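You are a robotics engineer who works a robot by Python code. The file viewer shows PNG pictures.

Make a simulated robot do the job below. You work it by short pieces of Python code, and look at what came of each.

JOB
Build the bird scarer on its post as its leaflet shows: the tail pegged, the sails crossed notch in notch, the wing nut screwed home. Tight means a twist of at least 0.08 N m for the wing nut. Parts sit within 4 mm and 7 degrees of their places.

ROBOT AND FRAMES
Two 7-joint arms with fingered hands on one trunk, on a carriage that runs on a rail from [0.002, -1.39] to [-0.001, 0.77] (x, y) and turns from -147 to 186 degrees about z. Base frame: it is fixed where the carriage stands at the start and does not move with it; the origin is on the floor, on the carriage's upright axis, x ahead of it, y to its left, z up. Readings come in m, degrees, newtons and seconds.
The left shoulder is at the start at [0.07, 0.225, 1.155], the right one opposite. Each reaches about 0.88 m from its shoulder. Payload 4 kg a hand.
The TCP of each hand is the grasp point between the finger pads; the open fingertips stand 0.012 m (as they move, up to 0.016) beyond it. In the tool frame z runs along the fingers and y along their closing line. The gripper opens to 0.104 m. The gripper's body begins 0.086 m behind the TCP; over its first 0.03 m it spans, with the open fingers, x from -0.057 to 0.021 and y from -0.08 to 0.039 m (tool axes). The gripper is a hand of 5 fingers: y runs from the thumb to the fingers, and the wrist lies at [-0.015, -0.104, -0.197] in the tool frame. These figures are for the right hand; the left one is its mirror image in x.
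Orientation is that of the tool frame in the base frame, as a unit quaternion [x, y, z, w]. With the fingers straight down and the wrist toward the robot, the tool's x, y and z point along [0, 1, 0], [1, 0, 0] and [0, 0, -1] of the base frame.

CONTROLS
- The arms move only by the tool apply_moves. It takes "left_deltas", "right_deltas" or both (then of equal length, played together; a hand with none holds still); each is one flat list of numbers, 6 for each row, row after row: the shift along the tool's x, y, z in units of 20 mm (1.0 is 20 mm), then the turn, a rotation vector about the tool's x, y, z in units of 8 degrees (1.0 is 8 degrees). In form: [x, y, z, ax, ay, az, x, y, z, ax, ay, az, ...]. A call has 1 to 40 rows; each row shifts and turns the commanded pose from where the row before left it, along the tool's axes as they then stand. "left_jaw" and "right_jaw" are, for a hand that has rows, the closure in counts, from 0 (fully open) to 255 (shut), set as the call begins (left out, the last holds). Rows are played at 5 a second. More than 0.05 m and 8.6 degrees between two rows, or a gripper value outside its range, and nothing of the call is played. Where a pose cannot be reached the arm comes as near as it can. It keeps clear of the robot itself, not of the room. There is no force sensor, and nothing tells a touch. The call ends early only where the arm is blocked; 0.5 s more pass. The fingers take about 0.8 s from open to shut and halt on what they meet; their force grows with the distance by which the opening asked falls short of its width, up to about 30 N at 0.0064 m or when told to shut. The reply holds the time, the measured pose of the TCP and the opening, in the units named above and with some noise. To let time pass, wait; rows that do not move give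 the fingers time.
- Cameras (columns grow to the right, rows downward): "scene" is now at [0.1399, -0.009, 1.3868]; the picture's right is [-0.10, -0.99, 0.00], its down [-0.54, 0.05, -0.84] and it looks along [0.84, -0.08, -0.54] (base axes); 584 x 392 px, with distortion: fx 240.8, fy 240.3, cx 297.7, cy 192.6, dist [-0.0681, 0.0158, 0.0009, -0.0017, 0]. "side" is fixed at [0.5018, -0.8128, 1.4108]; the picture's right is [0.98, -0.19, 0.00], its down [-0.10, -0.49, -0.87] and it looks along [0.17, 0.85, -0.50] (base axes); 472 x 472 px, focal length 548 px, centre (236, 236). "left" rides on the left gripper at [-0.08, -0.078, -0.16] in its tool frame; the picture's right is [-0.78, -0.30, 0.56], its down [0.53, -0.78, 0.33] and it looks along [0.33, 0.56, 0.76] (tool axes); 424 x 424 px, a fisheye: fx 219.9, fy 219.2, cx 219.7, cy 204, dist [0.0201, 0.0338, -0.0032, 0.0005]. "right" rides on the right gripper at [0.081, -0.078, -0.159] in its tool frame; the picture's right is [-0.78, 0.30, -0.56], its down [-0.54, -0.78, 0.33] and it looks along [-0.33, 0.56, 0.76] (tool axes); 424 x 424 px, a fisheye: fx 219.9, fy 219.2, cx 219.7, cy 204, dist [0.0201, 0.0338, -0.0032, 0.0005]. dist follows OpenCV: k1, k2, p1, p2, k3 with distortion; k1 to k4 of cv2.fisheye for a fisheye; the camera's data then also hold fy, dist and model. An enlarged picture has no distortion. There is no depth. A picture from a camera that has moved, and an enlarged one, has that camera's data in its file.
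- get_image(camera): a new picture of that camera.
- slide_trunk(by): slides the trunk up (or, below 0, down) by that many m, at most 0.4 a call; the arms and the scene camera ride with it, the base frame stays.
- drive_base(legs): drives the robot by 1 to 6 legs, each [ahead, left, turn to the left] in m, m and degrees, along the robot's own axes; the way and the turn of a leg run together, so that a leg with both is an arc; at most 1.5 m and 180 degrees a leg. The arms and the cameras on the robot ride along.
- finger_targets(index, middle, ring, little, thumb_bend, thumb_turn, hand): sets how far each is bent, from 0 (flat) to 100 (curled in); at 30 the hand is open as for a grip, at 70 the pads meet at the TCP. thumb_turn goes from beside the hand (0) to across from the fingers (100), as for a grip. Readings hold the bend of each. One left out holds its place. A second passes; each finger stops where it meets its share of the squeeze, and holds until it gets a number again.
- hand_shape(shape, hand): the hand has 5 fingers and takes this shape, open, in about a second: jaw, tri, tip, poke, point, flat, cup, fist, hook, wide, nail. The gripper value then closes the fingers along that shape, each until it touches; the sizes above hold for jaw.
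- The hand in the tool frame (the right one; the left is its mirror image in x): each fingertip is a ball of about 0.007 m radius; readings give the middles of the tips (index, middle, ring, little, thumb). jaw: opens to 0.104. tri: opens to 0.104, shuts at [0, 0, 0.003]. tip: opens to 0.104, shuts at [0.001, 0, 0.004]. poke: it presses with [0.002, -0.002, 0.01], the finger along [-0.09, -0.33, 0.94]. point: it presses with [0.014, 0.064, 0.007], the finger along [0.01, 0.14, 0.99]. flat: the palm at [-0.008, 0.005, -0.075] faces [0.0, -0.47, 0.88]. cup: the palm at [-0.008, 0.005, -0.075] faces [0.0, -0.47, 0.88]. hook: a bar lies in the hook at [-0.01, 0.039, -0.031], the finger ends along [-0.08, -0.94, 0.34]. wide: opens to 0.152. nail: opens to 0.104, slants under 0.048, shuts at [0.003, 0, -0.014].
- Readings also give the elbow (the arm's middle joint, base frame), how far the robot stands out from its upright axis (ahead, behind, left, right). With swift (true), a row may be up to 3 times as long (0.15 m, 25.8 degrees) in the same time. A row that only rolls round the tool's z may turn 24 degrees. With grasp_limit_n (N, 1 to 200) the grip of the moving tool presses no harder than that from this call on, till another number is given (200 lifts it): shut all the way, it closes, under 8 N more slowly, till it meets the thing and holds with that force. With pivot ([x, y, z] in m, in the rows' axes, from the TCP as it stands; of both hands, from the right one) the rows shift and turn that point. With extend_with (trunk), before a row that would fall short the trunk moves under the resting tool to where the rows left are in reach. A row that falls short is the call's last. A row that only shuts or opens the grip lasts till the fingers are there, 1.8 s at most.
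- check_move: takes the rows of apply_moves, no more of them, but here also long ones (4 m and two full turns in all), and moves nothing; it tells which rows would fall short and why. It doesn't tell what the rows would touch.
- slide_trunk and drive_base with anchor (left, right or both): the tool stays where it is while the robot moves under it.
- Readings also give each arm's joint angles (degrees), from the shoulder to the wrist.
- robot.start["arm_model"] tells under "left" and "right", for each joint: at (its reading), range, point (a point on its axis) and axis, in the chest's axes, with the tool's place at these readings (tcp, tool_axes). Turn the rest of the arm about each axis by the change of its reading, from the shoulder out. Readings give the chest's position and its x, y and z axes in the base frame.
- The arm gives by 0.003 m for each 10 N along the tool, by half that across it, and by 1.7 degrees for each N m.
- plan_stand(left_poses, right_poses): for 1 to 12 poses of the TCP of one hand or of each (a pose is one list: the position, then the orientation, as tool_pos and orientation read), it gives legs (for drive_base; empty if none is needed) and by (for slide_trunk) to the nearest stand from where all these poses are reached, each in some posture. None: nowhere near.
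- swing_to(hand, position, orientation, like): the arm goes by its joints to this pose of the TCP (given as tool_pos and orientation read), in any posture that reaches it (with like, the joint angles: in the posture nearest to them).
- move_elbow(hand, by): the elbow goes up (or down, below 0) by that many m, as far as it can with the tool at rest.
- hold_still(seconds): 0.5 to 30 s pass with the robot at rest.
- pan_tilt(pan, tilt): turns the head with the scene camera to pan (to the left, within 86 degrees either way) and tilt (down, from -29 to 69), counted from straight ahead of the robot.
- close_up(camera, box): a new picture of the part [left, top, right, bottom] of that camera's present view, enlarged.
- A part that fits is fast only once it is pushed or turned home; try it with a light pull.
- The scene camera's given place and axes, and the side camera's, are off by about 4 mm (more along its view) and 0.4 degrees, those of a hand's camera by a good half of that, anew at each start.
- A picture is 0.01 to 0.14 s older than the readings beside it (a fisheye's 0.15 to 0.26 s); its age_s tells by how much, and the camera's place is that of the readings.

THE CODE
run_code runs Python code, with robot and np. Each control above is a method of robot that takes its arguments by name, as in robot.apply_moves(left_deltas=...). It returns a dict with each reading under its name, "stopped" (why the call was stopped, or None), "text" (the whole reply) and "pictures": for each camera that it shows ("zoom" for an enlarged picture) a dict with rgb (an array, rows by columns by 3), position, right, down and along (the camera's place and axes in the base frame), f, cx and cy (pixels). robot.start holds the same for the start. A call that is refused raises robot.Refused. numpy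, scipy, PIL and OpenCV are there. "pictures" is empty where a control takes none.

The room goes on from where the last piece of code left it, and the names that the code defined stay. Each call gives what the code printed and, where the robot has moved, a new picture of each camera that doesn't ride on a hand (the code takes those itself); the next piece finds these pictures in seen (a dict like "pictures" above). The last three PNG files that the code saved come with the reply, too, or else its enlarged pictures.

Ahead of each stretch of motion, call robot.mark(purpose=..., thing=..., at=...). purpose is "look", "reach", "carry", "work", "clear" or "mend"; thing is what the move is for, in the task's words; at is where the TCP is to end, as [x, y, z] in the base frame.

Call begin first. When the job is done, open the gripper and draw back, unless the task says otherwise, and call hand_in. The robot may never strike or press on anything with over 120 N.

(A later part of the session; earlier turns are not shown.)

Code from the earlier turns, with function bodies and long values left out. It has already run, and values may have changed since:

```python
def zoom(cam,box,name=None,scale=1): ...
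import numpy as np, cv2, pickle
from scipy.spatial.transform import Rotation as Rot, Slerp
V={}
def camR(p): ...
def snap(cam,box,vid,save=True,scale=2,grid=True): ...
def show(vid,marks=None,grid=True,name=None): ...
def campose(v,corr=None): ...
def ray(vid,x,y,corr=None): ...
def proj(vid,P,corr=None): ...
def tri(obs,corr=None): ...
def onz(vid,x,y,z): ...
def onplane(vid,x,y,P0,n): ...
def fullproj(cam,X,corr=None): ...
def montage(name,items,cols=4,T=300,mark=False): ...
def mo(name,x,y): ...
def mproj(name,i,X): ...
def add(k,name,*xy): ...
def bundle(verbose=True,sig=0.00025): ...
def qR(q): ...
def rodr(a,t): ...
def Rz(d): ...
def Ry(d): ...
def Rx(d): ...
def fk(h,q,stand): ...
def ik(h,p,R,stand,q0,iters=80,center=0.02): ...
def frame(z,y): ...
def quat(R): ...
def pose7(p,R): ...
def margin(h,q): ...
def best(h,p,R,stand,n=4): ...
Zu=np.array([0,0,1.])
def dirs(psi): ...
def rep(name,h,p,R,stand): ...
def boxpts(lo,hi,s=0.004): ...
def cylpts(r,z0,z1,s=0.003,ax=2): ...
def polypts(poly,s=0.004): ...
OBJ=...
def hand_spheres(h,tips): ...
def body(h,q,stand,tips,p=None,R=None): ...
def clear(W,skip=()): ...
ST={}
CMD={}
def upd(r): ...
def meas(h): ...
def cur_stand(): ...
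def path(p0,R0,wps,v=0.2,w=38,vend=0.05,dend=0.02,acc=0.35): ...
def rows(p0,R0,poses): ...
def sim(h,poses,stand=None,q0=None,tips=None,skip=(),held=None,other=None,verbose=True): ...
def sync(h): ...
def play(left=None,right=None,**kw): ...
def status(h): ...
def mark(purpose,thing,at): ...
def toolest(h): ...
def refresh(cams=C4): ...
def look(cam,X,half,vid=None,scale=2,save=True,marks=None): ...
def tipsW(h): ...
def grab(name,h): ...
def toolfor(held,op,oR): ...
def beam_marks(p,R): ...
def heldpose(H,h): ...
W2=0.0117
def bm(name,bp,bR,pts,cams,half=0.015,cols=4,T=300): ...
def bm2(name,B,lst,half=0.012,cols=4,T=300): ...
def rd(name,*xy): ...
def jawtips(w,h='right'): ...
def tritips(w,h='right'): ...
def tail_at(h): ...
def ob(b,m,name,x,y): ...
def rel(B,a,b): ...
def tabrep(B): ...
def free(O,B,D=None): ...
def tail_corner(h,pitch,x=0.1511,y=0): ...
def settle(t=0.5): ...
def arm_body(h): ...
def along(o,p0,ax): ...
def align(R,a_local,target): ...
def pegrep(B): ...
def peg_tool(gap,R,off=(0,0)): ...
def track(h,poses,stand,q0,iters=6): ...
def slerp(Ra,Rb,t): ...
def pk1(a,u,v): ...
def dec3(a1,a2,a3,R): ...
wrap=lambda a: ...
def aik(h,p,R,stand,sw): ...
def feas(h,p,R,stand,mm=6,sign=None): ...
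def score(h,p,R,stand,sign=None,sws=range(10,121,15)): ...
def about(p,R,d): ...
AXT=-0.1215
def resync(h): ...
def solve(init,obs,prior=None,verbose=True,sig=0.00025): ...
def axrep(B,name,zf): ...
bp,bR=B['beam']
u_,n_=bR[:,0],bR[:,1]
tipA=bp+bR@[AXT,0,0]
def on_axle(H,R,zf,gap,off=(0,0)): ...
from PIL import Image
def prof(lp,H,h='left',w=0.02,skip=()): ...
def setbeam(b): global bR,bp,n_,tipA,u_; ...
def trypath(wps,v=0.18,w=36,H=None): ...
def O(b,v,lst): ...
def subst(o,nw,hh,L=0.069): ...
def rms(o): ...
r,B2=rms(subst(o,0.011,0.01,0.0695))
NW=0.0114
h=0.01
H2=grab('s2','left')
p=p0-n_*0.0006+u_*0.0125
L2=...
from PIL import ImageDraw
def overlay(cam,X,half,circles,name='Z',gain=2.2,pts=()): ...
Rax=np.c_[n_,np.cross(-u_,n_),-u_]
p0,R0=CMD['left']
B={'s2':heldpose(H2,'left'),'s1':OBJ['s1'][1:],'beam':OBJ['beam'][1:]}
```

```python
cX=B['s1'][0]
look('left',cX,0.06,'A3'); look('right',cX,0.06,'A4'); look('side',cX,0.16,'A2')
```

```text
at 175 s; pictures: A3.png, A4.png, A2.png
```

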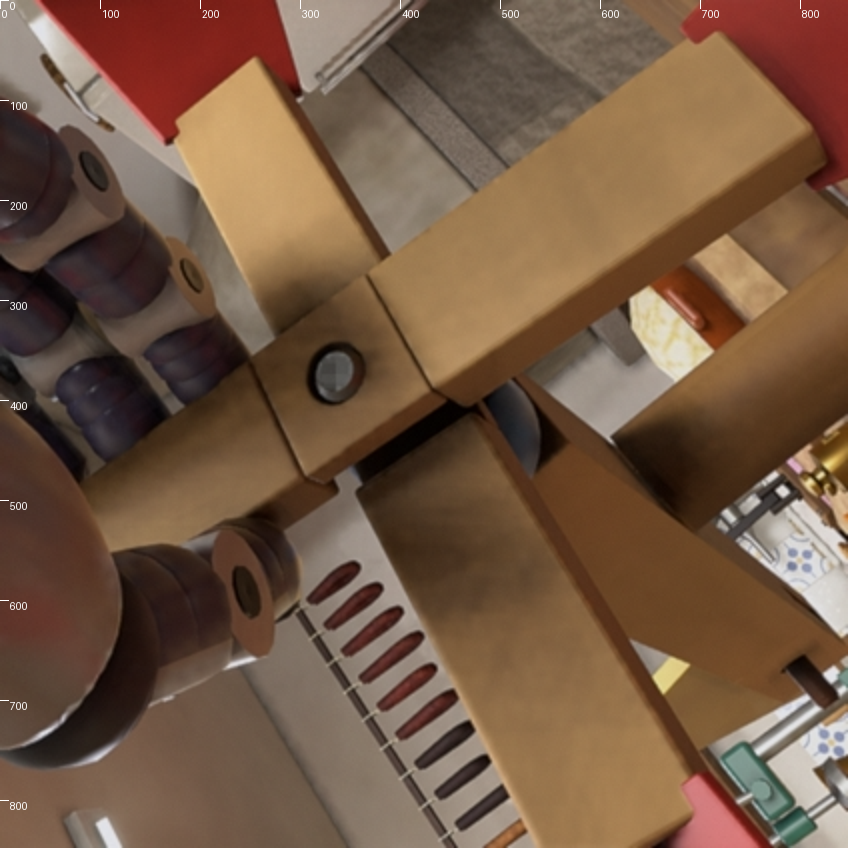

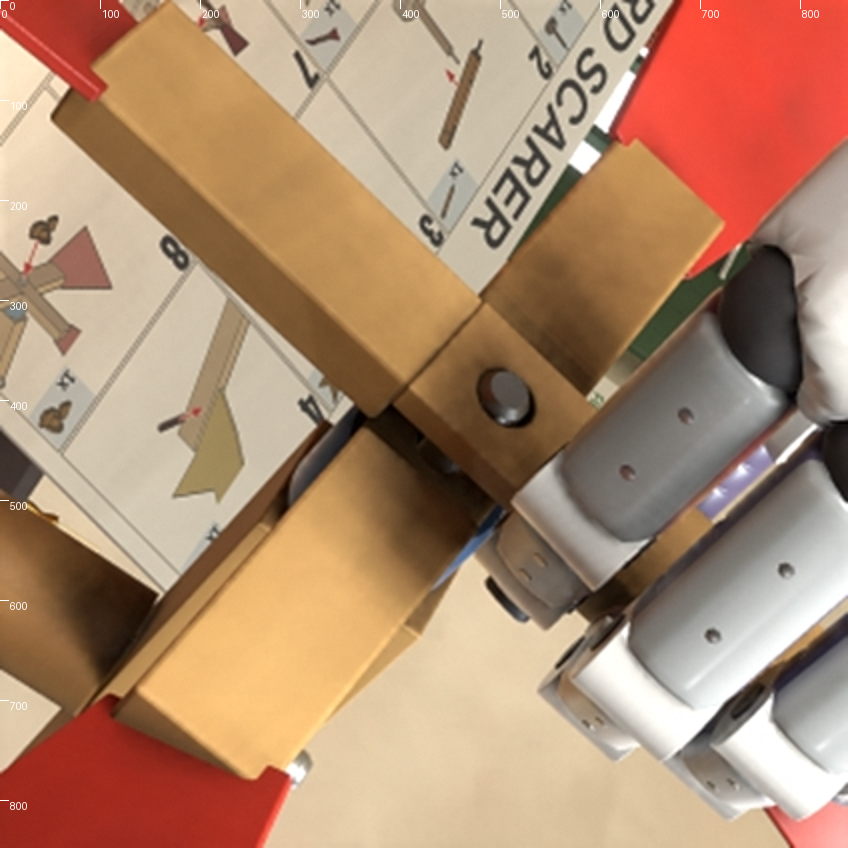

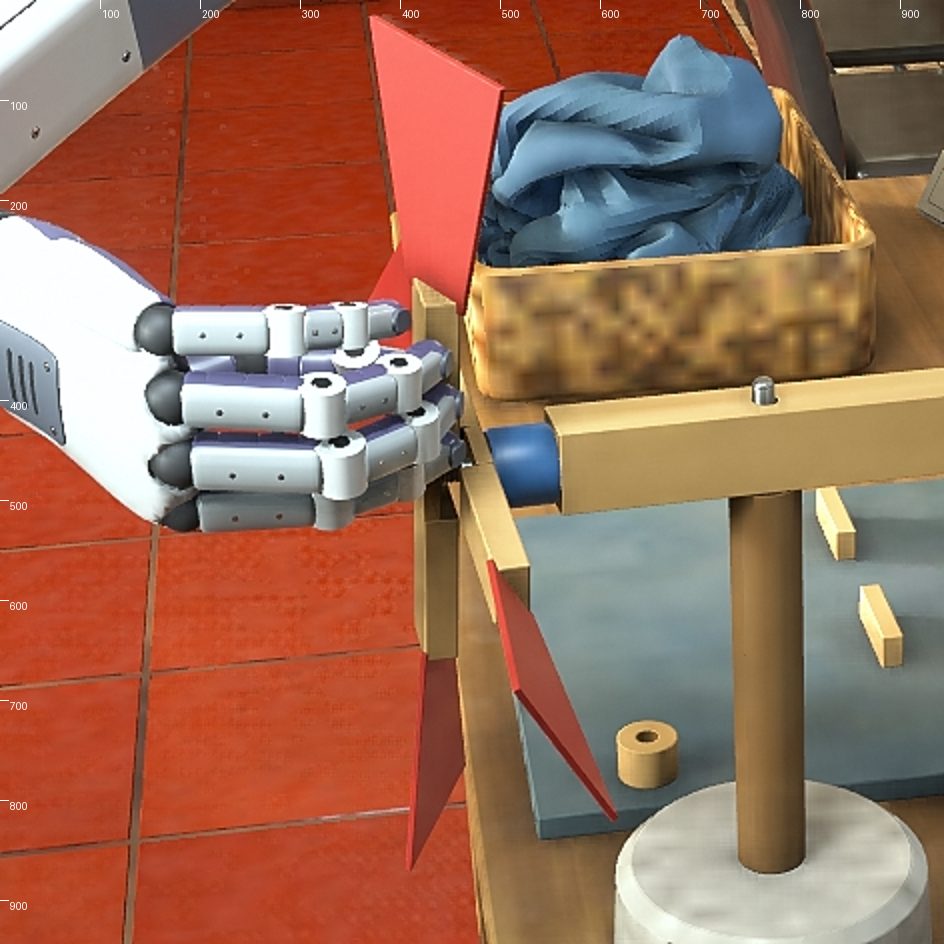

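```python
o=O('s2','A3',[((0,0,0.006),336,373),((-NW,-h,0.006),369,273),((-NW,h,0.006),433,386),((NW,-h,0.006),251,360),((NW,h,0.006),305,470),((NW,h,-0.006),339,488),((-0.069,-h,0.006),720,31),((-0.069,h,0.006),813,127),((-0.069,h,-0.006),828,160),((-NW,h,-0.006),470,404)])
o+=O('s1','A3',[((NW,-h,0.006),357,491),((NW,h,0.006),470,412),((-0.069,h,0.006),258,57),((-0.069,-h,0.006),176,124),((0.069,h,0.006),692,815)])
o+=O('beam','A3',[((AXT,0,0),335,372)])
o+=O('s2','A4',[((0,0,0.006),506,398),((-NW,-h,0.006),407,384),((-NW,h,0.006),481,299),((NW,h,0.006),601,408),((-NW,-h,-0.006),372,418),((-0.069,-h,-0.006),51,116),((-0.069,h,0.006),171,0)])
o+=O('s1','A4',[((-NW,h,0.006),364,428),((-NW,-h,0.006),477,518),((0.069,h,0.006),636,139),((0.069,-h,0.006),725,223),((-0.069,h,0.006),137,686),((-0.069,h,-0.006),112,714)])
o+=O('beam','A4',[((AXT,0,0),511,398),((-0.075,-W2,-0.015),262,521),((-0.075,-W2,0.015),414,631)])
o+=O('s2','A1',[((-NW,-h,-0.006),430,621),((-NW,-h,0.006),322,629)])
o+=O('s2','A2',[((-0.069,-h,-0.006),458,656),((0.069,h,0.006),413,279),((0.069,-h,-0.006),459,315)])
o+=O('s1','A1',[((-NW,-h,0.006),434,455),((-NW,-h,-0.006),541,444),((NW,-h,-0.006),498,322),((-0.069,-h,-0.006),656,775)])
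o+=O('beam','A1',[((-0.075,-W2,0.015),756,353),((-0.075,W2,0.015),707,264),((-0.075,-W2,-0.015),761,610)])
B2=solve(B,o,prior={'beam':(0.0005,0.7),'s2':(0.003,2)})
axrep(B2,'s2',0.0); axrep(B2,'s1',-0.006)
p,R=rel(B2,'s2','s1'); print(p*1000,np.degrees(np.arctan2(R[1,0],R[0,0])))
```

```text
res mm [0.34 0.3  0.31 0.06 0.32 0.48 0.77 0.32 0.82 0.5  0.46 0.78 0.37 0.47 0.66 0.29 0.37 0.9  0.3  1.13 0.34 0.31 0.09 0.85 0.45 0.25 0.6  0.67 0.73
 0.44 0.59 1.29 0.23 0.74 0.28 0.5  1.84 0.83 0.36 0.87 1.21 0.24 0.14 0.31]
 cams {'left': [-1.0, -0.8, -0.0], 'right': [-0.3, -0.3, -0.8], 'side': [0.0, 0.0, 0.0]}
  s2 [ 0.5144 -0.0456  1.0399] ypr [-63.05 -80.97  68.46] d [ 0.5 -1.1  1.3] [-1.   2.  -1.2] sd [0.29 0.42 0.17] [0.5  0.11 0.12]
  s1 [ 0.5261 -0.044   1.039 ] ypr [ 96.06  -8.02 -89.73] d [-0.9 -0.3  0.4] [ 0.4  1.5 -1.9] sd [0.42 0.29 0.19] [0.54 0.14 0.09]
  beam [ 0.6284 -0.0298  1.0351] ypr [7.64 2.66 0.64] d [ 0.2  0.3 -0.3] [0.1 0.6 0.7] sd [0.19 0.42 0.35] [0.46 0.21 0.26]
face centre - tip (u,n,z) [ 6.34 -0.5  -0.55] tilt n,z [2.  0.6]
face centre - tip (u,n,z) [24.21 -0.59 -0.6 ] tilt n,z [ 1.5 -2.4]
[-0.2754 -0.8396 11.8473] -90.42569477547516
at 175 s; pictures: none, as the robot has not moved
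```

```python
bavg=( (B2['beam'][0]+bp)/2, slerp(bR,B2['beam'][1],0.5)); setbeam(bavg)
OBJ['s1']=('sail',)+B2['s1']; OBJ['s2']=('sail',)+B2['s2']; H2=grab('s2','left'); print(H2)
p0,R0=CMD['left']; c0=B2['s2'][0]
R1=align(R0,H2[2][:,2],-u_); print(np.degrees(Rot.from_matrix(R1@R0.T).as_rotvec()))
pa=c0+u_*0.004-Zu*0.0001-R1@H2[1]; pb=c0+u_*0.0112-Zu*0.0001-R1@H2[1]
print((pb-p0)*1000)
play(left=path(p0,R0,[(pa,R1),(pb,R1)],v=0.015,vend=0.012))
settle()
B={'s2':heldpose(H2,'left'),'s1':OBJ['s1'][1:],'beam':OBJ['beam'][1:]}
cX=B['s1'][0]
look('side',cX,0.05,'A1'); look('left',cX,0.06,'A3'); look('right',cX,0.06,'A4')
```

```text
('s2', array([-0.027 ,  0.0029,  0.0038]), array([[ 0.9985, -0.0547,  0.0025],
       [-0.0547, -0.9985, -0.0042],
       [ 0.0028,  0.0041, -1.    ]]))
[ 0.1839 -0.9095  1.617 ]
[10.7484  1.2689 -0.6086]
left t 176.3 pos [ 0.5203 -0.0464  1.0665] err mm [-2.8  0.7  0. ] deg [-0.1  -0.01 -0.09] w 0.0168 q [100.2, 18.3, -108.5, 120.7, 13.0, -98.4, 11.9]
at 177 s; pictures: scene, side, A1.png, A3.png, A4.png
```

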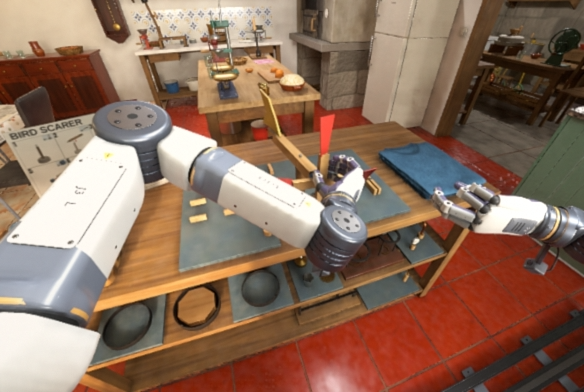

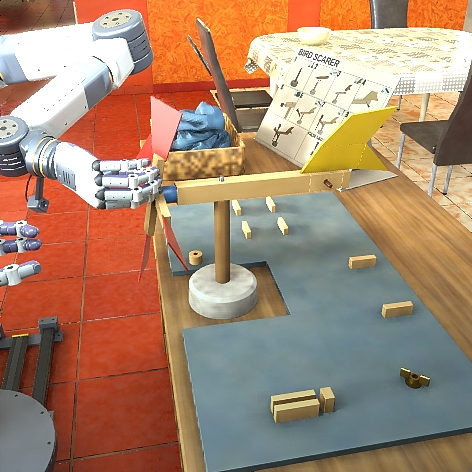

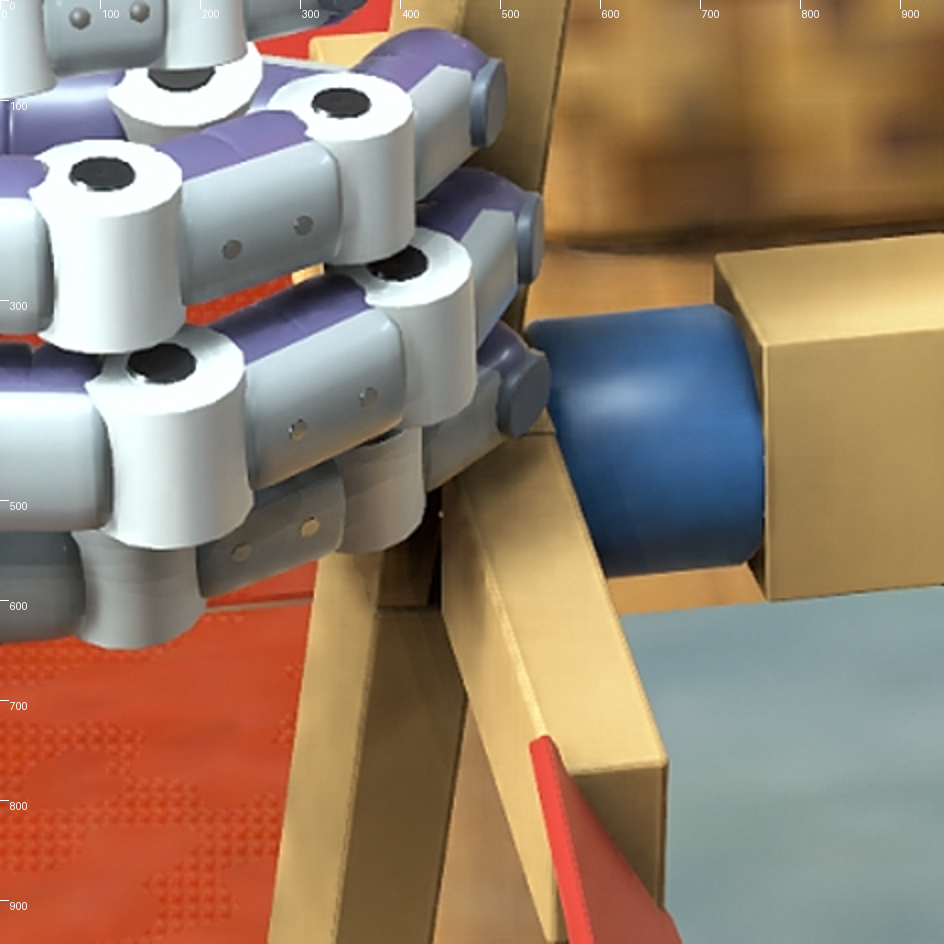

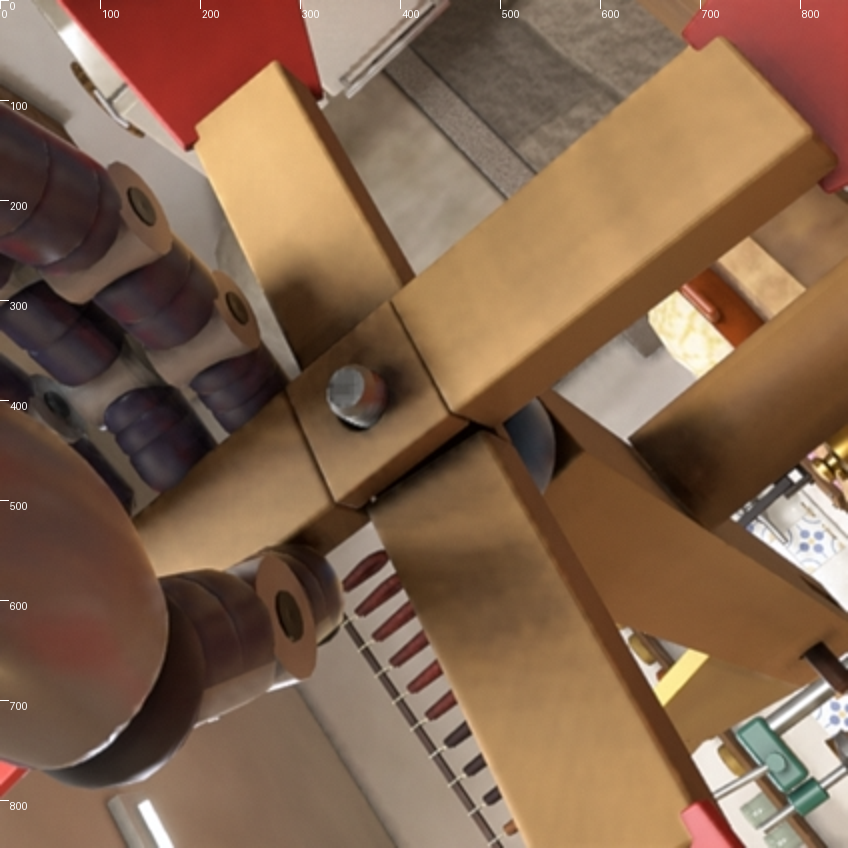

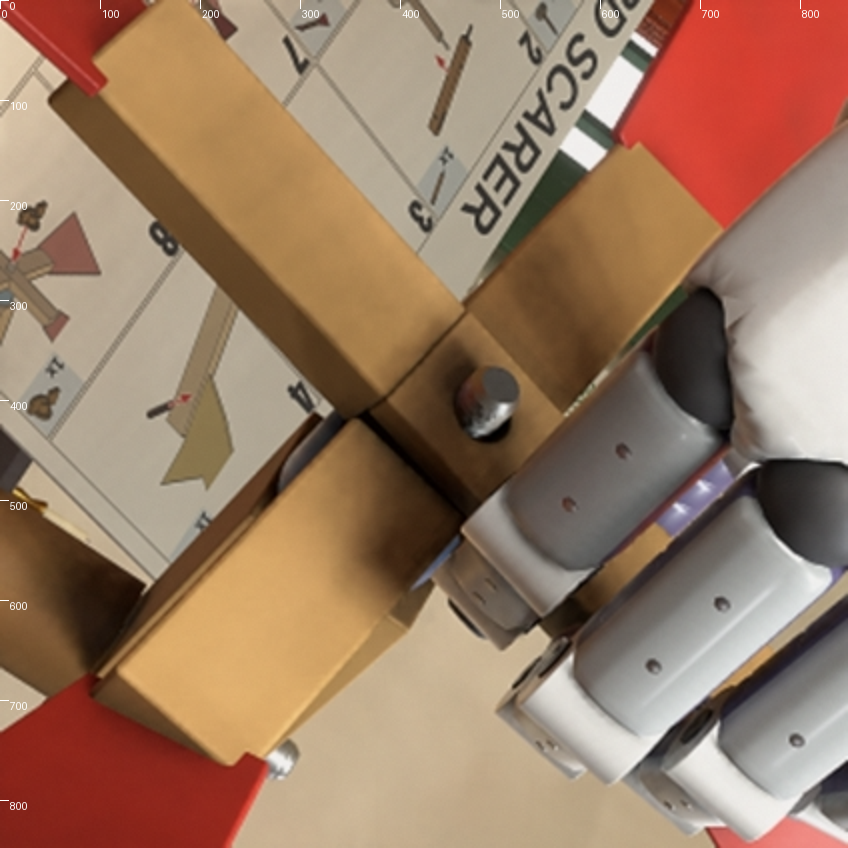

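```python
print(ST['left_fingertips'])
look('side',cX,0.16,'A2')
o=O('s2','A3',[((0,0,0.006),360,401),((-NW,-h,0.006),390,301),((-NW,h,0.006),450,409),((NW,-h,0.006),286,387),((NW,h,0.006),336,498),((NW,h,-0.006),368,517),((-0.069,-h,0.006),722,38),((-0.069,h,0.006),813,134),((-0.069,h,-0.006),835,160),((-NW,h,-0.006),497,425)])
o+=O('s1','A3',[((NW,-h,0.006),371,511),((NW,h,0.006),486,432),((-0.069,h,0.006),276,61),((-0.069,-h,0.006),196,127),((0.069,h,0.006),692,832)])
o+=O('beam','A3',[((AXT,0,0),348,390)])
o+=O('s2','A4',[((0,0,0.006),482,413),((-NW,-h,0.006),389,397),((-NW,h,0.006),464,311),((-NW,-h,-0.006),347,419),((-0.069,-h,-0.006),48,100)])
o+=O('s1','A4',[((-NW,h,0.006),358,420),((-NW,-h,0.006),463,517),((0.069,h,0.006),638,144),((0.069,-h,0.006),724,231),((-0.069,h,0.006),119,670),((-0.069,h,-0.006),90,695)])
o+=O('beam','A4',[((AXT,0,0),497,385),((-0.075,-W2,0.015),402,626)])
o+=O('s2','A1',[((-NW,-h,0.006),376,612)])
o+=O('s1','A1',[((-NW,-h,-0.006),554,433),((-0.069,-h,-0.006),667,764)])
o+=O('beam','A1',[((-0.075,-W2,0.015),766,345),((-0.075,W2,0.015),715,256),((-0.075,-W2,-0.015),769,600)])
B2=solve(B,o,prior={'beam':(0.002,1.0),'s2':(0.006,8)})
axrep(B2,'s2',0.0); axrep(B2,'s1',-0.006)
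p,R=rel(B2,'s2','s1'); print(p*1000,np.degrees(np.arctan2(R[1,0],R[0,0])))
for sx in(1,-1):
    for sy in (1,-1): print(sx,sy,((p+R@[sx*NW,sy*h,-0.006])*1000).round(1))
bm2('M',B2,[('side','beam',(0,0,0.015)),('side','beam',(0.21,-W2,-0.015)),('left','s1',(NW,h,0.006)),('left','s1',(NW,-h,0.006)),('right','s1',(-NW,h,0.006)),('side','s1',(-NW,h,0.006)),('left','s2',(0,0,0.006)),('right','s2',(0,0,0.006))],half=0.008)
```

```text
[[-0.0058, 0.016, 0.0042], [0.0111, 0.0158, 0.0037], [0.0267, 0.014, -0.0005], [0.043, 0.0116, -0.0132], [-0.0002, -0.0156, 0.0033]]
res mm [0.5  0.38 0.26 0.53 0.74 1.77 0.83 0.38 1.35 0.64 1.12 0.94 0.44 0.61 1.15 0.41 0.22 0.56 0.11 0.16 0.58 0.36 0.19 0.59 0.24 0.81 0.69 0.31 0.51
 0.64 0.4  0.19 0.19 0.16 0.41]
 cams {'left': [-0.5, -0.5, 0.5], 'right': [-0.1, 0.8, 0.9], 'side': [0.0, -0.0, -0.0]}
  s2 [ 0.5204 -0.0432  1.0405] ypr [-35.27 -77.8   46.07] d [0.7 1.8 5. ] [3.2 6.6 0. ] sd [0.39 0.53 0.24] [0.67 0.26 0.16]
  s1 [ 0.5272 -0.0425  1.0397] ypr [ 95.76  -9.59 -88.42] d [ 1.4 -0.5 -1.2] [ 1.3  0.3 -1.6] sd [0.52 0.39 0.22] [0.61 0.16 0.09]
  beam [ 0.6292 -0.0282  1.0345] ypr [7.57 3.04 1.04] d [ 1.2  1.7 -0.8] [0.4 0.7 0.3] sd [0.22 0.88 0.56] [0.63 0.29 0.39]
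face centre - tip (u,n,z) [11.53 -0.56  0.25] tilt n,z [-3.7  5.5]
face centre - tip (u,n,z) [24.36 -0.94 -0.08] tilt n,z [ 1.5 -1.5]
[ 0.1287 -0.647   6.8222] -88.49587517027932
1 1 [ 10.8 -11.    0.1]
1 -1 [ -9.1 -11.3  -1.4]
-1 1 [10.2 11.6  3.2]
-1 -1 [-9.7 11.3  1.6]
at 177 s; pictures: A2.png, M.png
```

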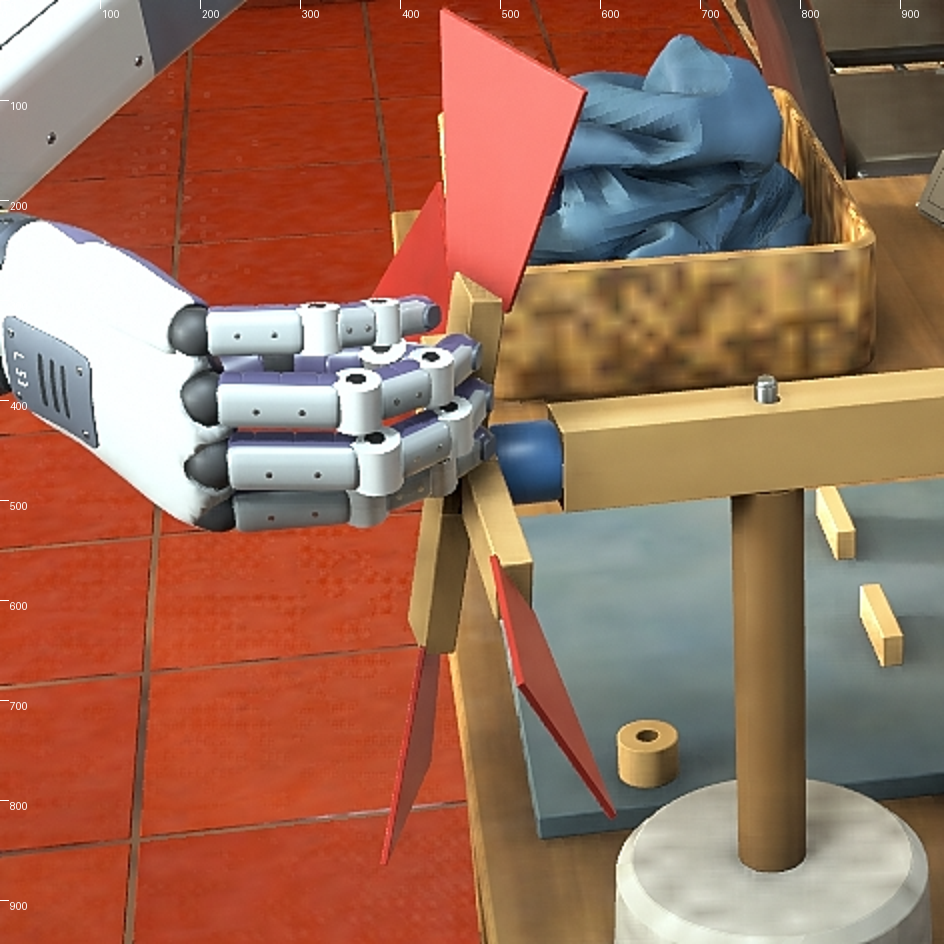

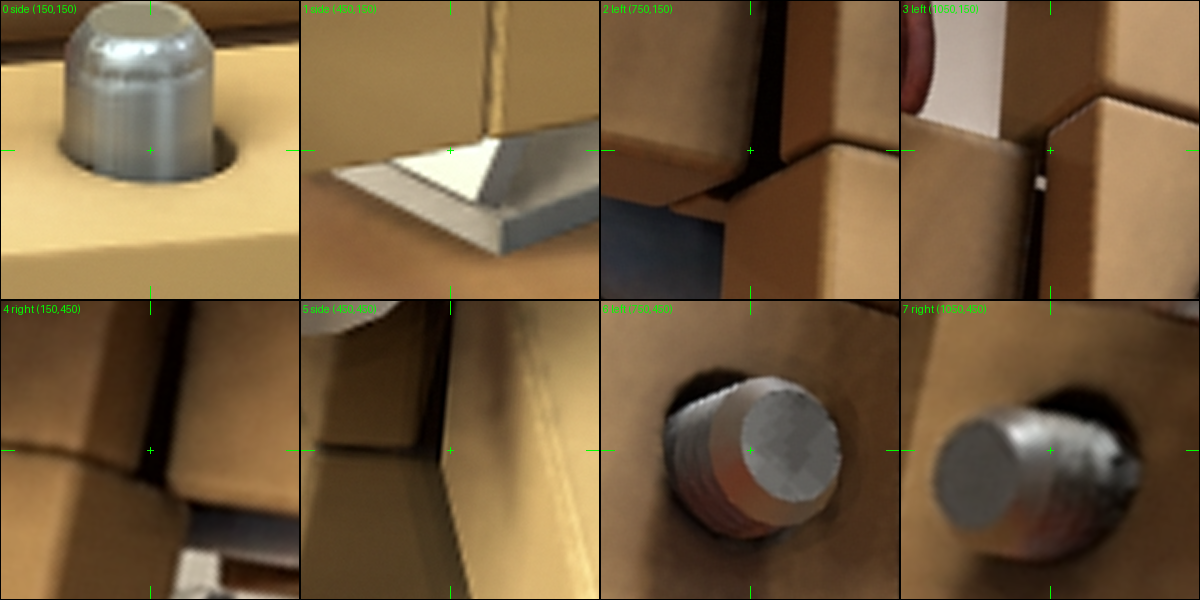

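```python
setbeam((np.array([0.6282,-0.0300,1.0353]),Rot.from_euler('ZYX',[7.3,2.25,0],degrees=True).as_matrix()))
OBJ['s1']=('sail',)+B2['s1']; OBJ['s2']=('sail',)+B2['s2']; H2=grab('s2','left'); print(H2)
p0,R0=CMD['left']; c0=B2['s2'][0]
R1=align(R0,H2[2][:,2],-u_); R1=slerp(R0,R1,0.85); print(np.degrees(Rot.from_matrix(R1@R0.T).as_rotvec()))
c1_=np.array([0.5192,-0.0437,1.0395])
seq=[]
for t in (0.2,0.45,0.7,0.9,1.0):
    R=slerp(R0,R1,t); c=c0+(c1_-c0)*min(1,t*1.5); seq.append((c-R@H2[1],R))
print((seq[-1][0]-p0)*1000)
mark('mend','sail 2',seq[-1][0])
play(left=seq)
settle()
B={'s2':heldpose(H2,'left'),'s1':OBJ['s1'][1:],'beam':OBJ['beam'][1:]}
L3=[('left','s2',(0,0,0.006)),('left','s2',(-0.069,-h,0.006)),('left','s2',(-0.069,h,0.006)),('left','s1',(-0.069,h,0.006)),
('right','s2',(0,0,0.006)),('right','s2',(-0.069,-h,-0.006)),('right','s1',(0.069,-h,0.006)),('right','s1',(-0.069,h,0.006)),
('side','s2',(-0.069,-h,0)),('side','s2',(0.069,0,0)),('side','s1',(-0.069,-h,-0.006)),('side','s1',(-NW,-h,-0.006)),
('side','beam',(0,0,0.015)),('side','beam',(0.21,-W2,-0.015)),('side','beam',(-0.075,-W2,0.015)),('side','s2',(-NW,-h,0.006))]
bm2('M',B,L3,half=0.014)
```

```text
('s2', array([-0.0263,  0.0011, -0.0012]), array([[ 0.9914, -0.0518,  0.1204],
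       [-0.0576, -0.9973,  0.0451],
       [ 0.1177, -0.0516, -0.9917]]))
[ 0.5324 -5.237  -3.4963]
[-3.8371 -0.8272 -0.9446]
left t 178.2 pos [ 0.5195 -0.047   1.0665] err mm [0.2 0.9 1. ] deg [-0.21  0.06 -0.06] w 0.0168 q [101.9, 18.3, -113.2, 122.5, 7.4, -97.5, 12.3]
at 179 s; pictures: scene, side, M.png
```

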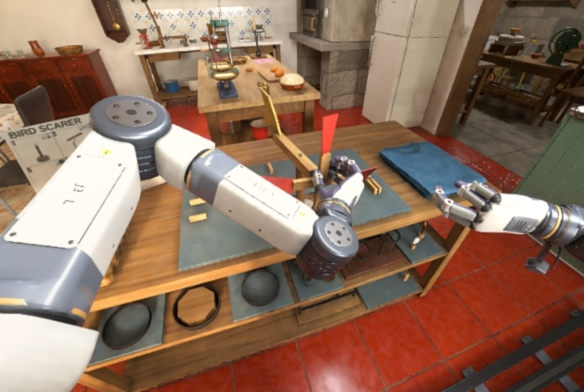

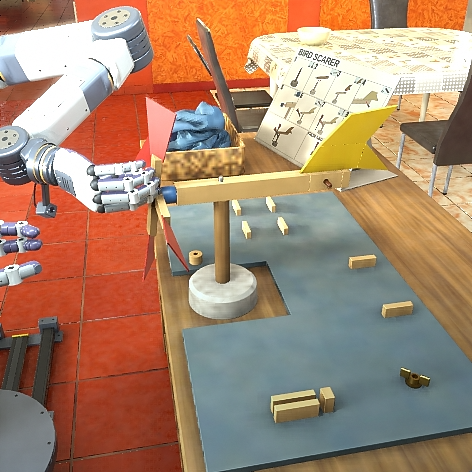

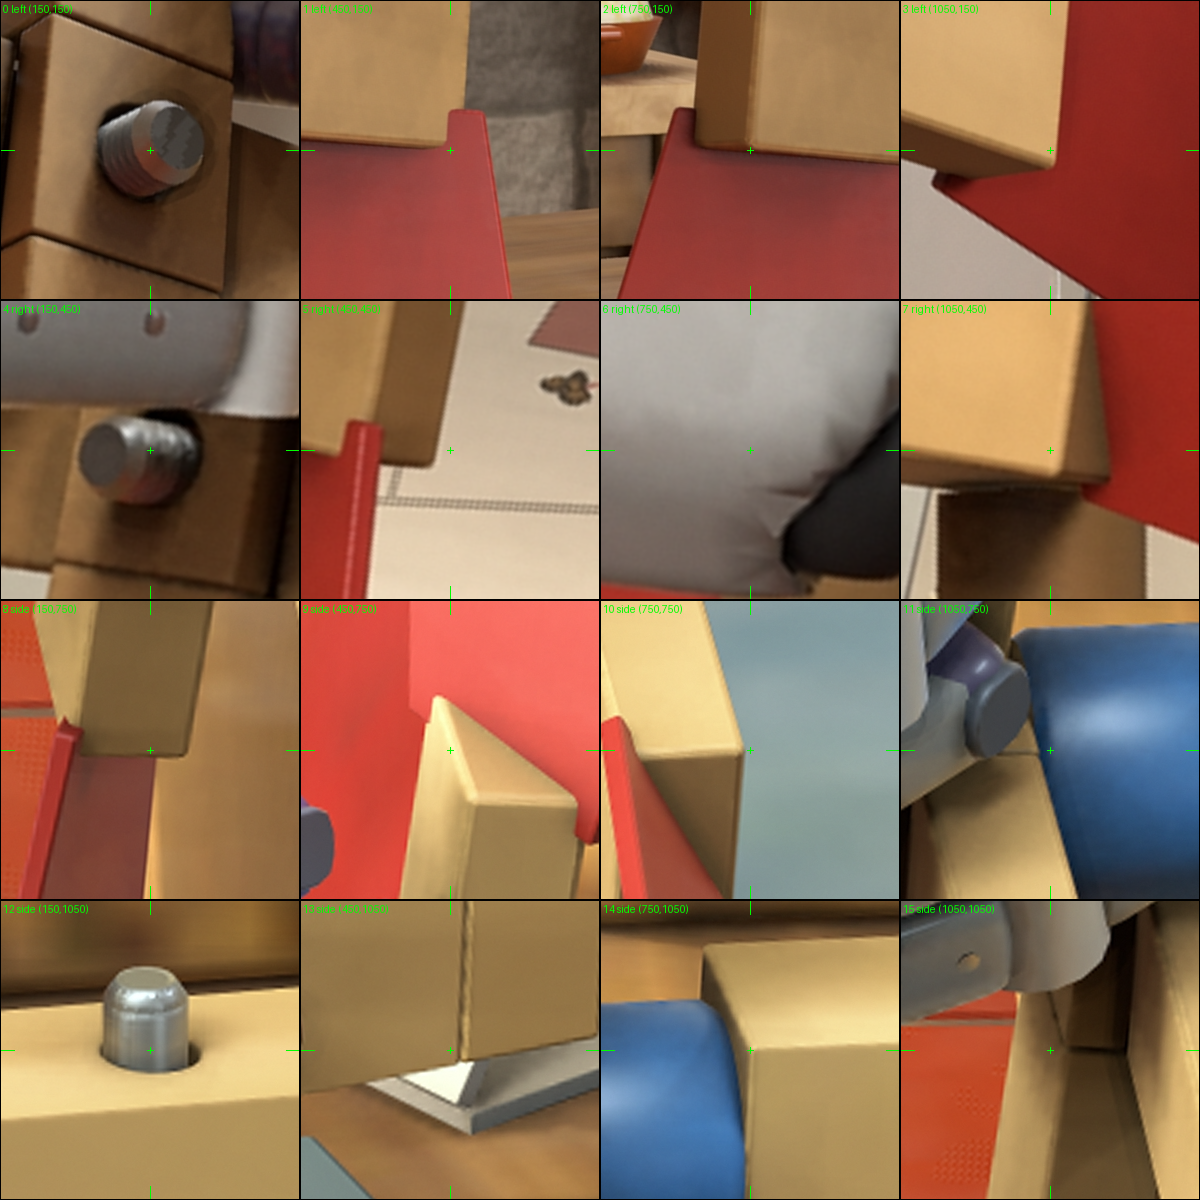

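```python
o=rd('M',(446,146),(752,149),(1056,165),(434,466),(1058,474),(742,751),(1040,755),(150,1052),(461,1060),(750,1049),(1069,1049))
o+=[ob('beam',(AXT,0,0),'M',178,138),ob('beam',(AXT,0,0),'M',101,452),ob('s2',(-0.069,h,-0.006),'M',697,144),ob('s1',(-0.069,h,-0.006),'M',1109,479),ob('s2',(-0.069,-h,-0.006),'M',187,756),
ob('s2',(0.069,h,0.006),'M',438,696),ob('s2',(0.069,-h,0.006),'M',472,798),ob('s2',(0.069,-h,-0.006),'M',577,802),ob('beam',(-0.075,W2,0.015),'M',703,945),
ob('s2',(-NW,h,0.006),'M',34,235),ob('s2',(-NW,-h,0.006),'M',222,293),ob('s2',(NW,-h,0.006),'M',233,81),ob('s2',(NW,h,0.006),'M',53,12)]
B2=solve(B,o,prior={'beam':(0.0005,0.6),'s2':(0.004,5),'s1':(0.001,2)})
axrep(B2,'s2',0.0); axrep(B2,'s1',-0.006)
p,R=rel(B2,'s2','s1'); print(p*1000,np.degrees(np.arctan2(R[1,0],R[0,0])))
for sx in(1,-1):
    for sy in (1,-1): print(sx,sy,((p+R@[sx*NW,sy*h,-0.006])*1000).round(1))
print(ST['left_fingertips'])
```

```text
res mm [1.07 0.23 0.28 0.06 0.77 0.51 0.14 0.18 0.09 0.18 0.73 0.21 0.41 0.28 0.63 0.87 0.26 0.97 1.29 0.11 0.37 0.41 0.55 0.36]
 cams {'left': [-0.0, -0.1, 0.2], 'right': [0.4, 0.2, 0.9], 'side': [-0.0, 0.0, -0.0]}
  s2 [ 0.5214 -0.0435  1.0395] ypr [-46.8  -79.29  52.39] d [ 0.2 -0.1 -2.2] [-2.3  3.  -0.2] sd [0.3  0.41 0.19] [0.61 0.1  0.14]
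  s1 [ 0.5263 -0.0429  1.0391] ypr [ 96.2   -9.61 -90.23] d [-0.4  0.6  0.9] [-1.7 -0.4 -0. ] sd [0.38 0.47 0.34] [0.81 0.32 0.37]
  beam [ 0.6283 -0.0301  1.0353] ypr [6.77 2.31 0.2 ] d [ 0.1 -0.1 -0. ] [ 0.2  0.1 -0.5] sd [0.19 0.32 0.21] [0.49 0.07 0.12]
face centre - tip (u,n,z) [13.69 -0.67 -0.11] tilt n,z [0.7 4.2]
face centre - tip (u,n,z) [24.68 -0.74 -0.08] tilt n,z [ 0.6 -2.5]
[ 0.0343 -0.4521  4.9835] -88.9763829137003
1 1 [ 10.1 -10.9  -2.5]
1 -1 [ -9.9 -11.3  -2.1]
-1 1 [ 9.7 11.8  0.2]
-1 -1 [-10.3  11.4   0.5]
[[-0.0058, 0.016, 0.0042], [0.0111, 0.0158, 0.0037], [0.0269, 0.012, -0.001], [0.043, 0.0116, -0.0132], [-0.0002, -0.0156, 0.0033]]
at 179 s; pictures: none, as the robot has not moved
```

```python
setbeam(B2['beam'])
OBJ['s1']=('sail',)+B2['s1']; OBJ['s2']=('sail',)+B2['s2']; H2=grab('s2','left'); print(H2)
p0,R0=CMD['left']; c0=B2['s2'][0]
R1=align(R0,H2[2][:,2],-u_); print(np.degrees(Rot.from_matrix(R1@R0.T).as_rotvec()))
seq=[(p0-Zu*0.0004,R0),(p0-Zu*0.0008,R0)]
for t,a in ((0.3,0.0),(0.65,0.0003),(0.9,0.001),(1.0,0.002),(1,0.0032),(1,0.0042),(1,0.0047)):
    R=slerp(R0,R1,t); c=c0-Zu*0.0008+u_*a+n_*0.0003; seq.append((c-R@H2[1],R))
print((seq[-1][0]-p0)*1000)
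mark('work','sail 2',seq[-1][0])
play(left=seq,left_jaw=255,grasp_limit_n=26)
settle()
print(ST['left_fingertips'])
B={'s2':heldpose(H2,'left'),'s1':OBJ['s1'][1:],'beam':OBJ['beam'][1:]}
bm2('M',B,L3,half=0.014)
look('left',B['s1'][0],0.04,'A3')
```

```text
('s2', array([-0.0264,  0.0011,  0.001 ]), array([[ 0.9839, -0.0544,  0.1704],
       [-0.0556, -0.9985,  0.002 ],
       [ 0.17  , -0.0114, -0.9854]]))
[ 0.5227 -4.1678  0.6836]
[ 2.7994  0.5794 -1.2499]
left t 181.2 pos [ 0.521  -0.0457  1.0647] err mm [-1.1  1.7  0.4] deg [ 0.08  0.12 -0.16] w 0.0152 q [101.5, 17.0, -115.8, 121.5, 4.0, -99.6, 11.7]
[[-0.0058, 0.016, 0.0042], [0.0111, 0.0158, 0.0037], [0.0264, 0.0107, -0.0011], [0.043, 0.0116, -0.0132], [-0.0015, -0.0152, 0.0025]]
at 182 s; pictures: scene, side, M.png, A3.png
```

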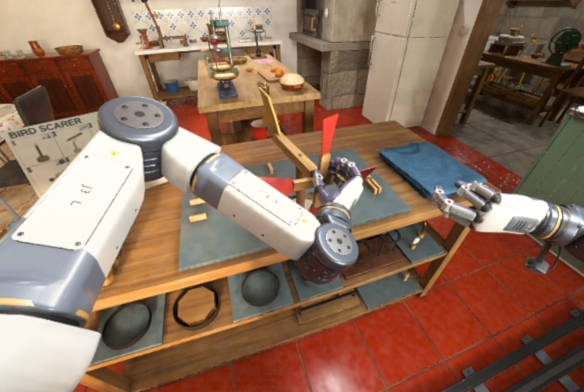

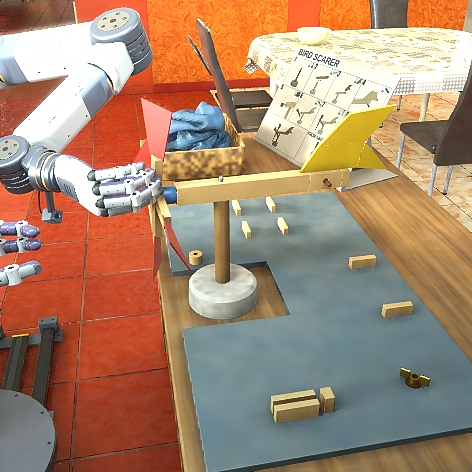

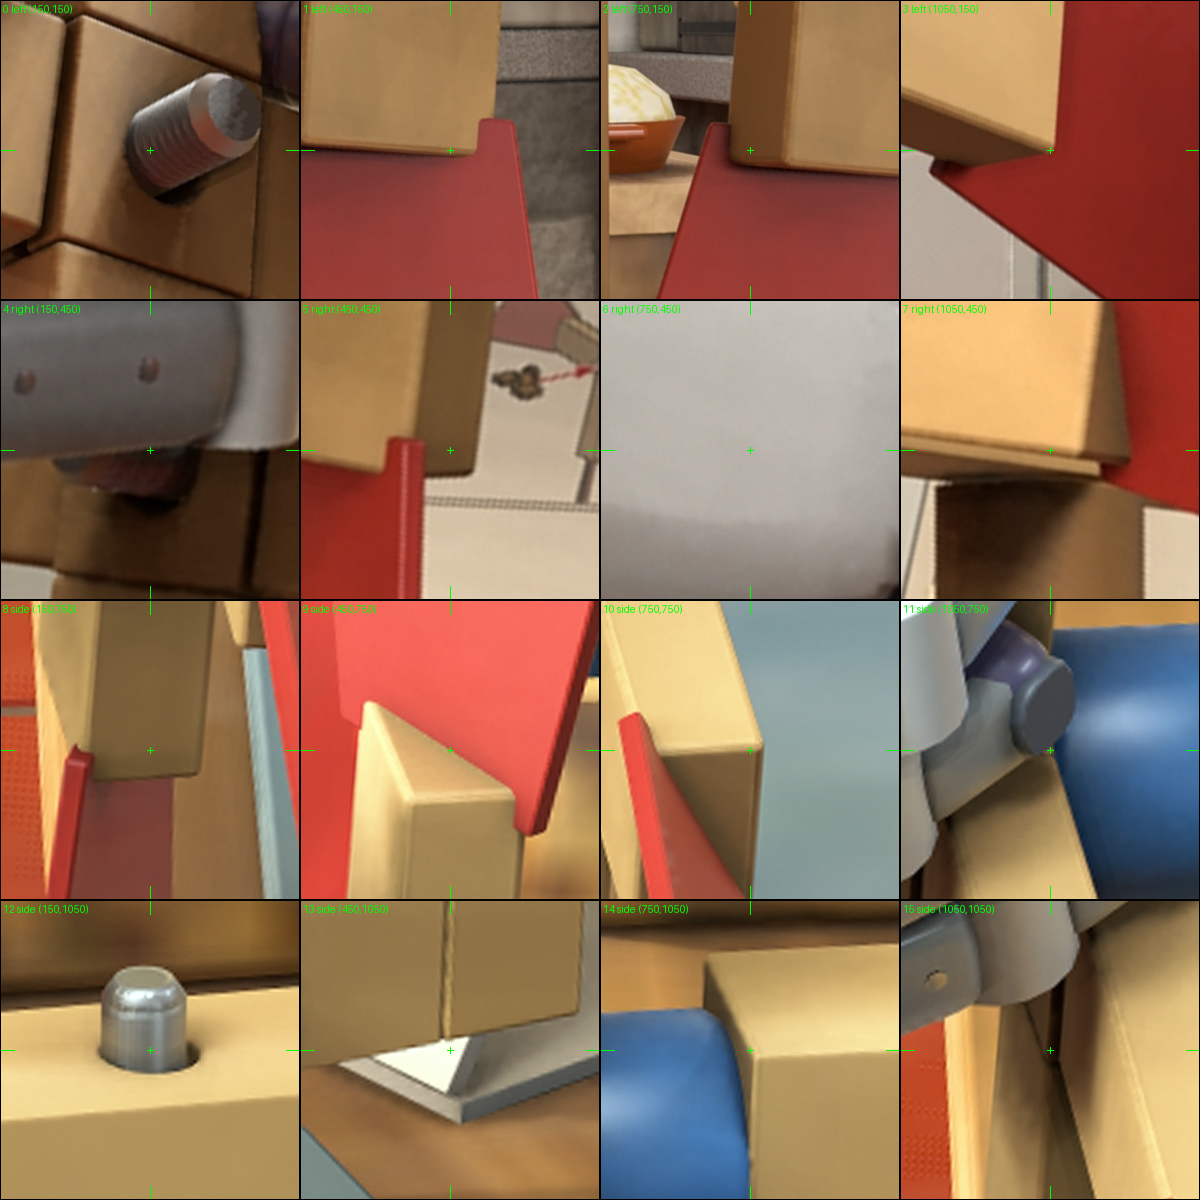

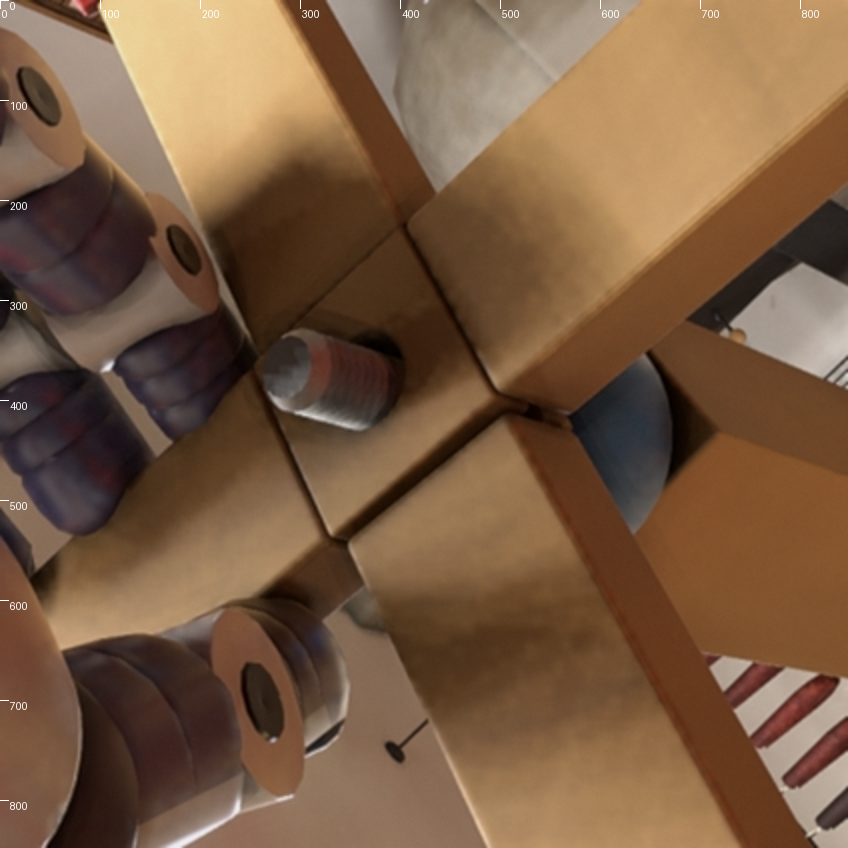

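```python
o=rd('M',(477,154),(789,162),(1054,151),(473,474),(1085,455),(762,746),(149,1053),(444,1039),(757,1057))
o+=[ob('beam',(AXT,0,0),'M',234,109),ob('s2',(-0.069,h,-0.006),'M',731,159),ob('s1',(-0.069,h,-0.006),'M',1131,461),ob('s2',(-0.069,-h,-0.006),'M',198,774),
ob('s2',(0.069,h,0.006),'M',368,702),ob('s2',(0.069,-h,0.006),'M',407,795),ob('s2',(0.069,-h,-0.006),'M',514,795),ob('beam',(-0.075,W2,0.015),'M',706,955),
ob('s2',(-NW,h,0.006),'M',62,240),ob('s2',(-NW,-h,0.006),'M',250,297),ob('s2',(NW,-h,0.006),'M',261,83),ob('s2',(NW,h,0.006),'M',80,20)]
o+=O('s1','A3',[((NW,-h,0.006),348,543),((NW,h,0.006),509,415),((NW,h,-0.006),572,430)])+O('s2','A3',[((-NW,h,-0.006),568,414)])
B2=solve(B,o,prior={'beam':(0.0005,0.8),'s2':(0.004,5),'s1':(0.0015,2)})
axrep(B2,'s2',0.0); axrep(B2,'s1',-0.006)
p,R=rel(B2,'s2','s1'); print(p*1000,np.degrees(np.arctan2(R[1,0],R[0,0])))
```

```text
res mm [0.95 0.24 0.29 0.19 0.86 0.07 0.3  0.08 0.23 0.11 0.29 0.7  0.36 0.36 1.04 1.07 0.1  0.29 0.49 0.59 0.56 0.73 0.39 0.65 0.38]
 cams {'left': [-0.4, -0.1, 0.2], 'right': [-0.2, 0.7, 0.8], 'side': [0.0, 0.0, -0.0]}
  s2 [ 0.5251 -0.0439  1.0381] ypr [-60.01 -82.58  66.39] d [-0.3 -1.2  1. ] [-0.3  0.6  1.8] sd [0.31 0.43 0.19] [0.6  0.11 0.14]
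  s1 [ 0.5263 -0.0437  1.0378] ypr [ 97.06  -7.96 -89.04] d [-1.   1.1  0.2] [ 1.3 -0.8  1.7] sd [0.42 0.37 0.49] [0.73 0.39 0.2 ]
  beam [ 0.6285 -0.0303  1.0352] ypr [7.34 2.2  0.17] d [ 0.2 -0.2 -0.1] [-0.1 -0.1  0.6] sd [0.19 0.34 0.22] [0.58 0.08 0.13]
face centre - tip (u,n,z) [17.19 -0.21 -1.06] tilt n,z [0.8 0.8]
face centre - tip (u,n,z) [24.37 -0.24 -1.13] tilt n,z [ 0.1 -1.2]
[ 0.0417 -0.2294  1.1767] -88.87365617719585
at 182 s; pictures: none, as the robot has not moved
```

```python
OBJ['s1']=('sail',)+B2['s1']; OBJ['s2']=('sail',)+B2['s2']; H2=grab('s2','left'); setbeam(B2['beam'])
p0,R0=CMD['left']; c0=B2['s2'][0]
seq=[]
for a,d in ((1.5,0.1),(4.5,0.3),(8,0.5),(11,0.6),(13.2,0.7),(13.5,0.8),(11.5,0.9),(8.5,1.0),(7,1.1)):
    R=rodr(-u_,np.radians(a))@R0; c=c0+u_*d*0.001+Zu*0.0003*min(1,a/5); seq.append((c-R@H2[1],R))
print((seq[-1][1]@H2[2])[:,0], robot.check_move(left_deltas=rows(p0,R0,seq))['text'].split('\n')[0])
mark('work','sails',seq[-1][0])
play(left=seq)
settle()
B={'s2':heldpose(H2,'left'),'s1':(OBJ['s1'][1],rodr(-u_,np.radians(7.5))@OBJ['s1'][2]),'beam':OBJ['beam'][1:]}
bm2('M',B,L3,half=0.014)
look('left',B['s1'][0],0.04,'A3')
```

```text
[0.0492 0.0091 0.9987] every row is in reach
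left t 183.8 pos [ 0.5219 -0.0445  1.0647] err mm [-0.9 -0.5 -0. ] deg [-0.14 -0.05  0.18] w 0.0152 q [99.0, 16.8, -117.0, 120.9, -2.8, -102.7, 16.9]
at 184 s; pictures: scene, side, M.png, A3.png
```

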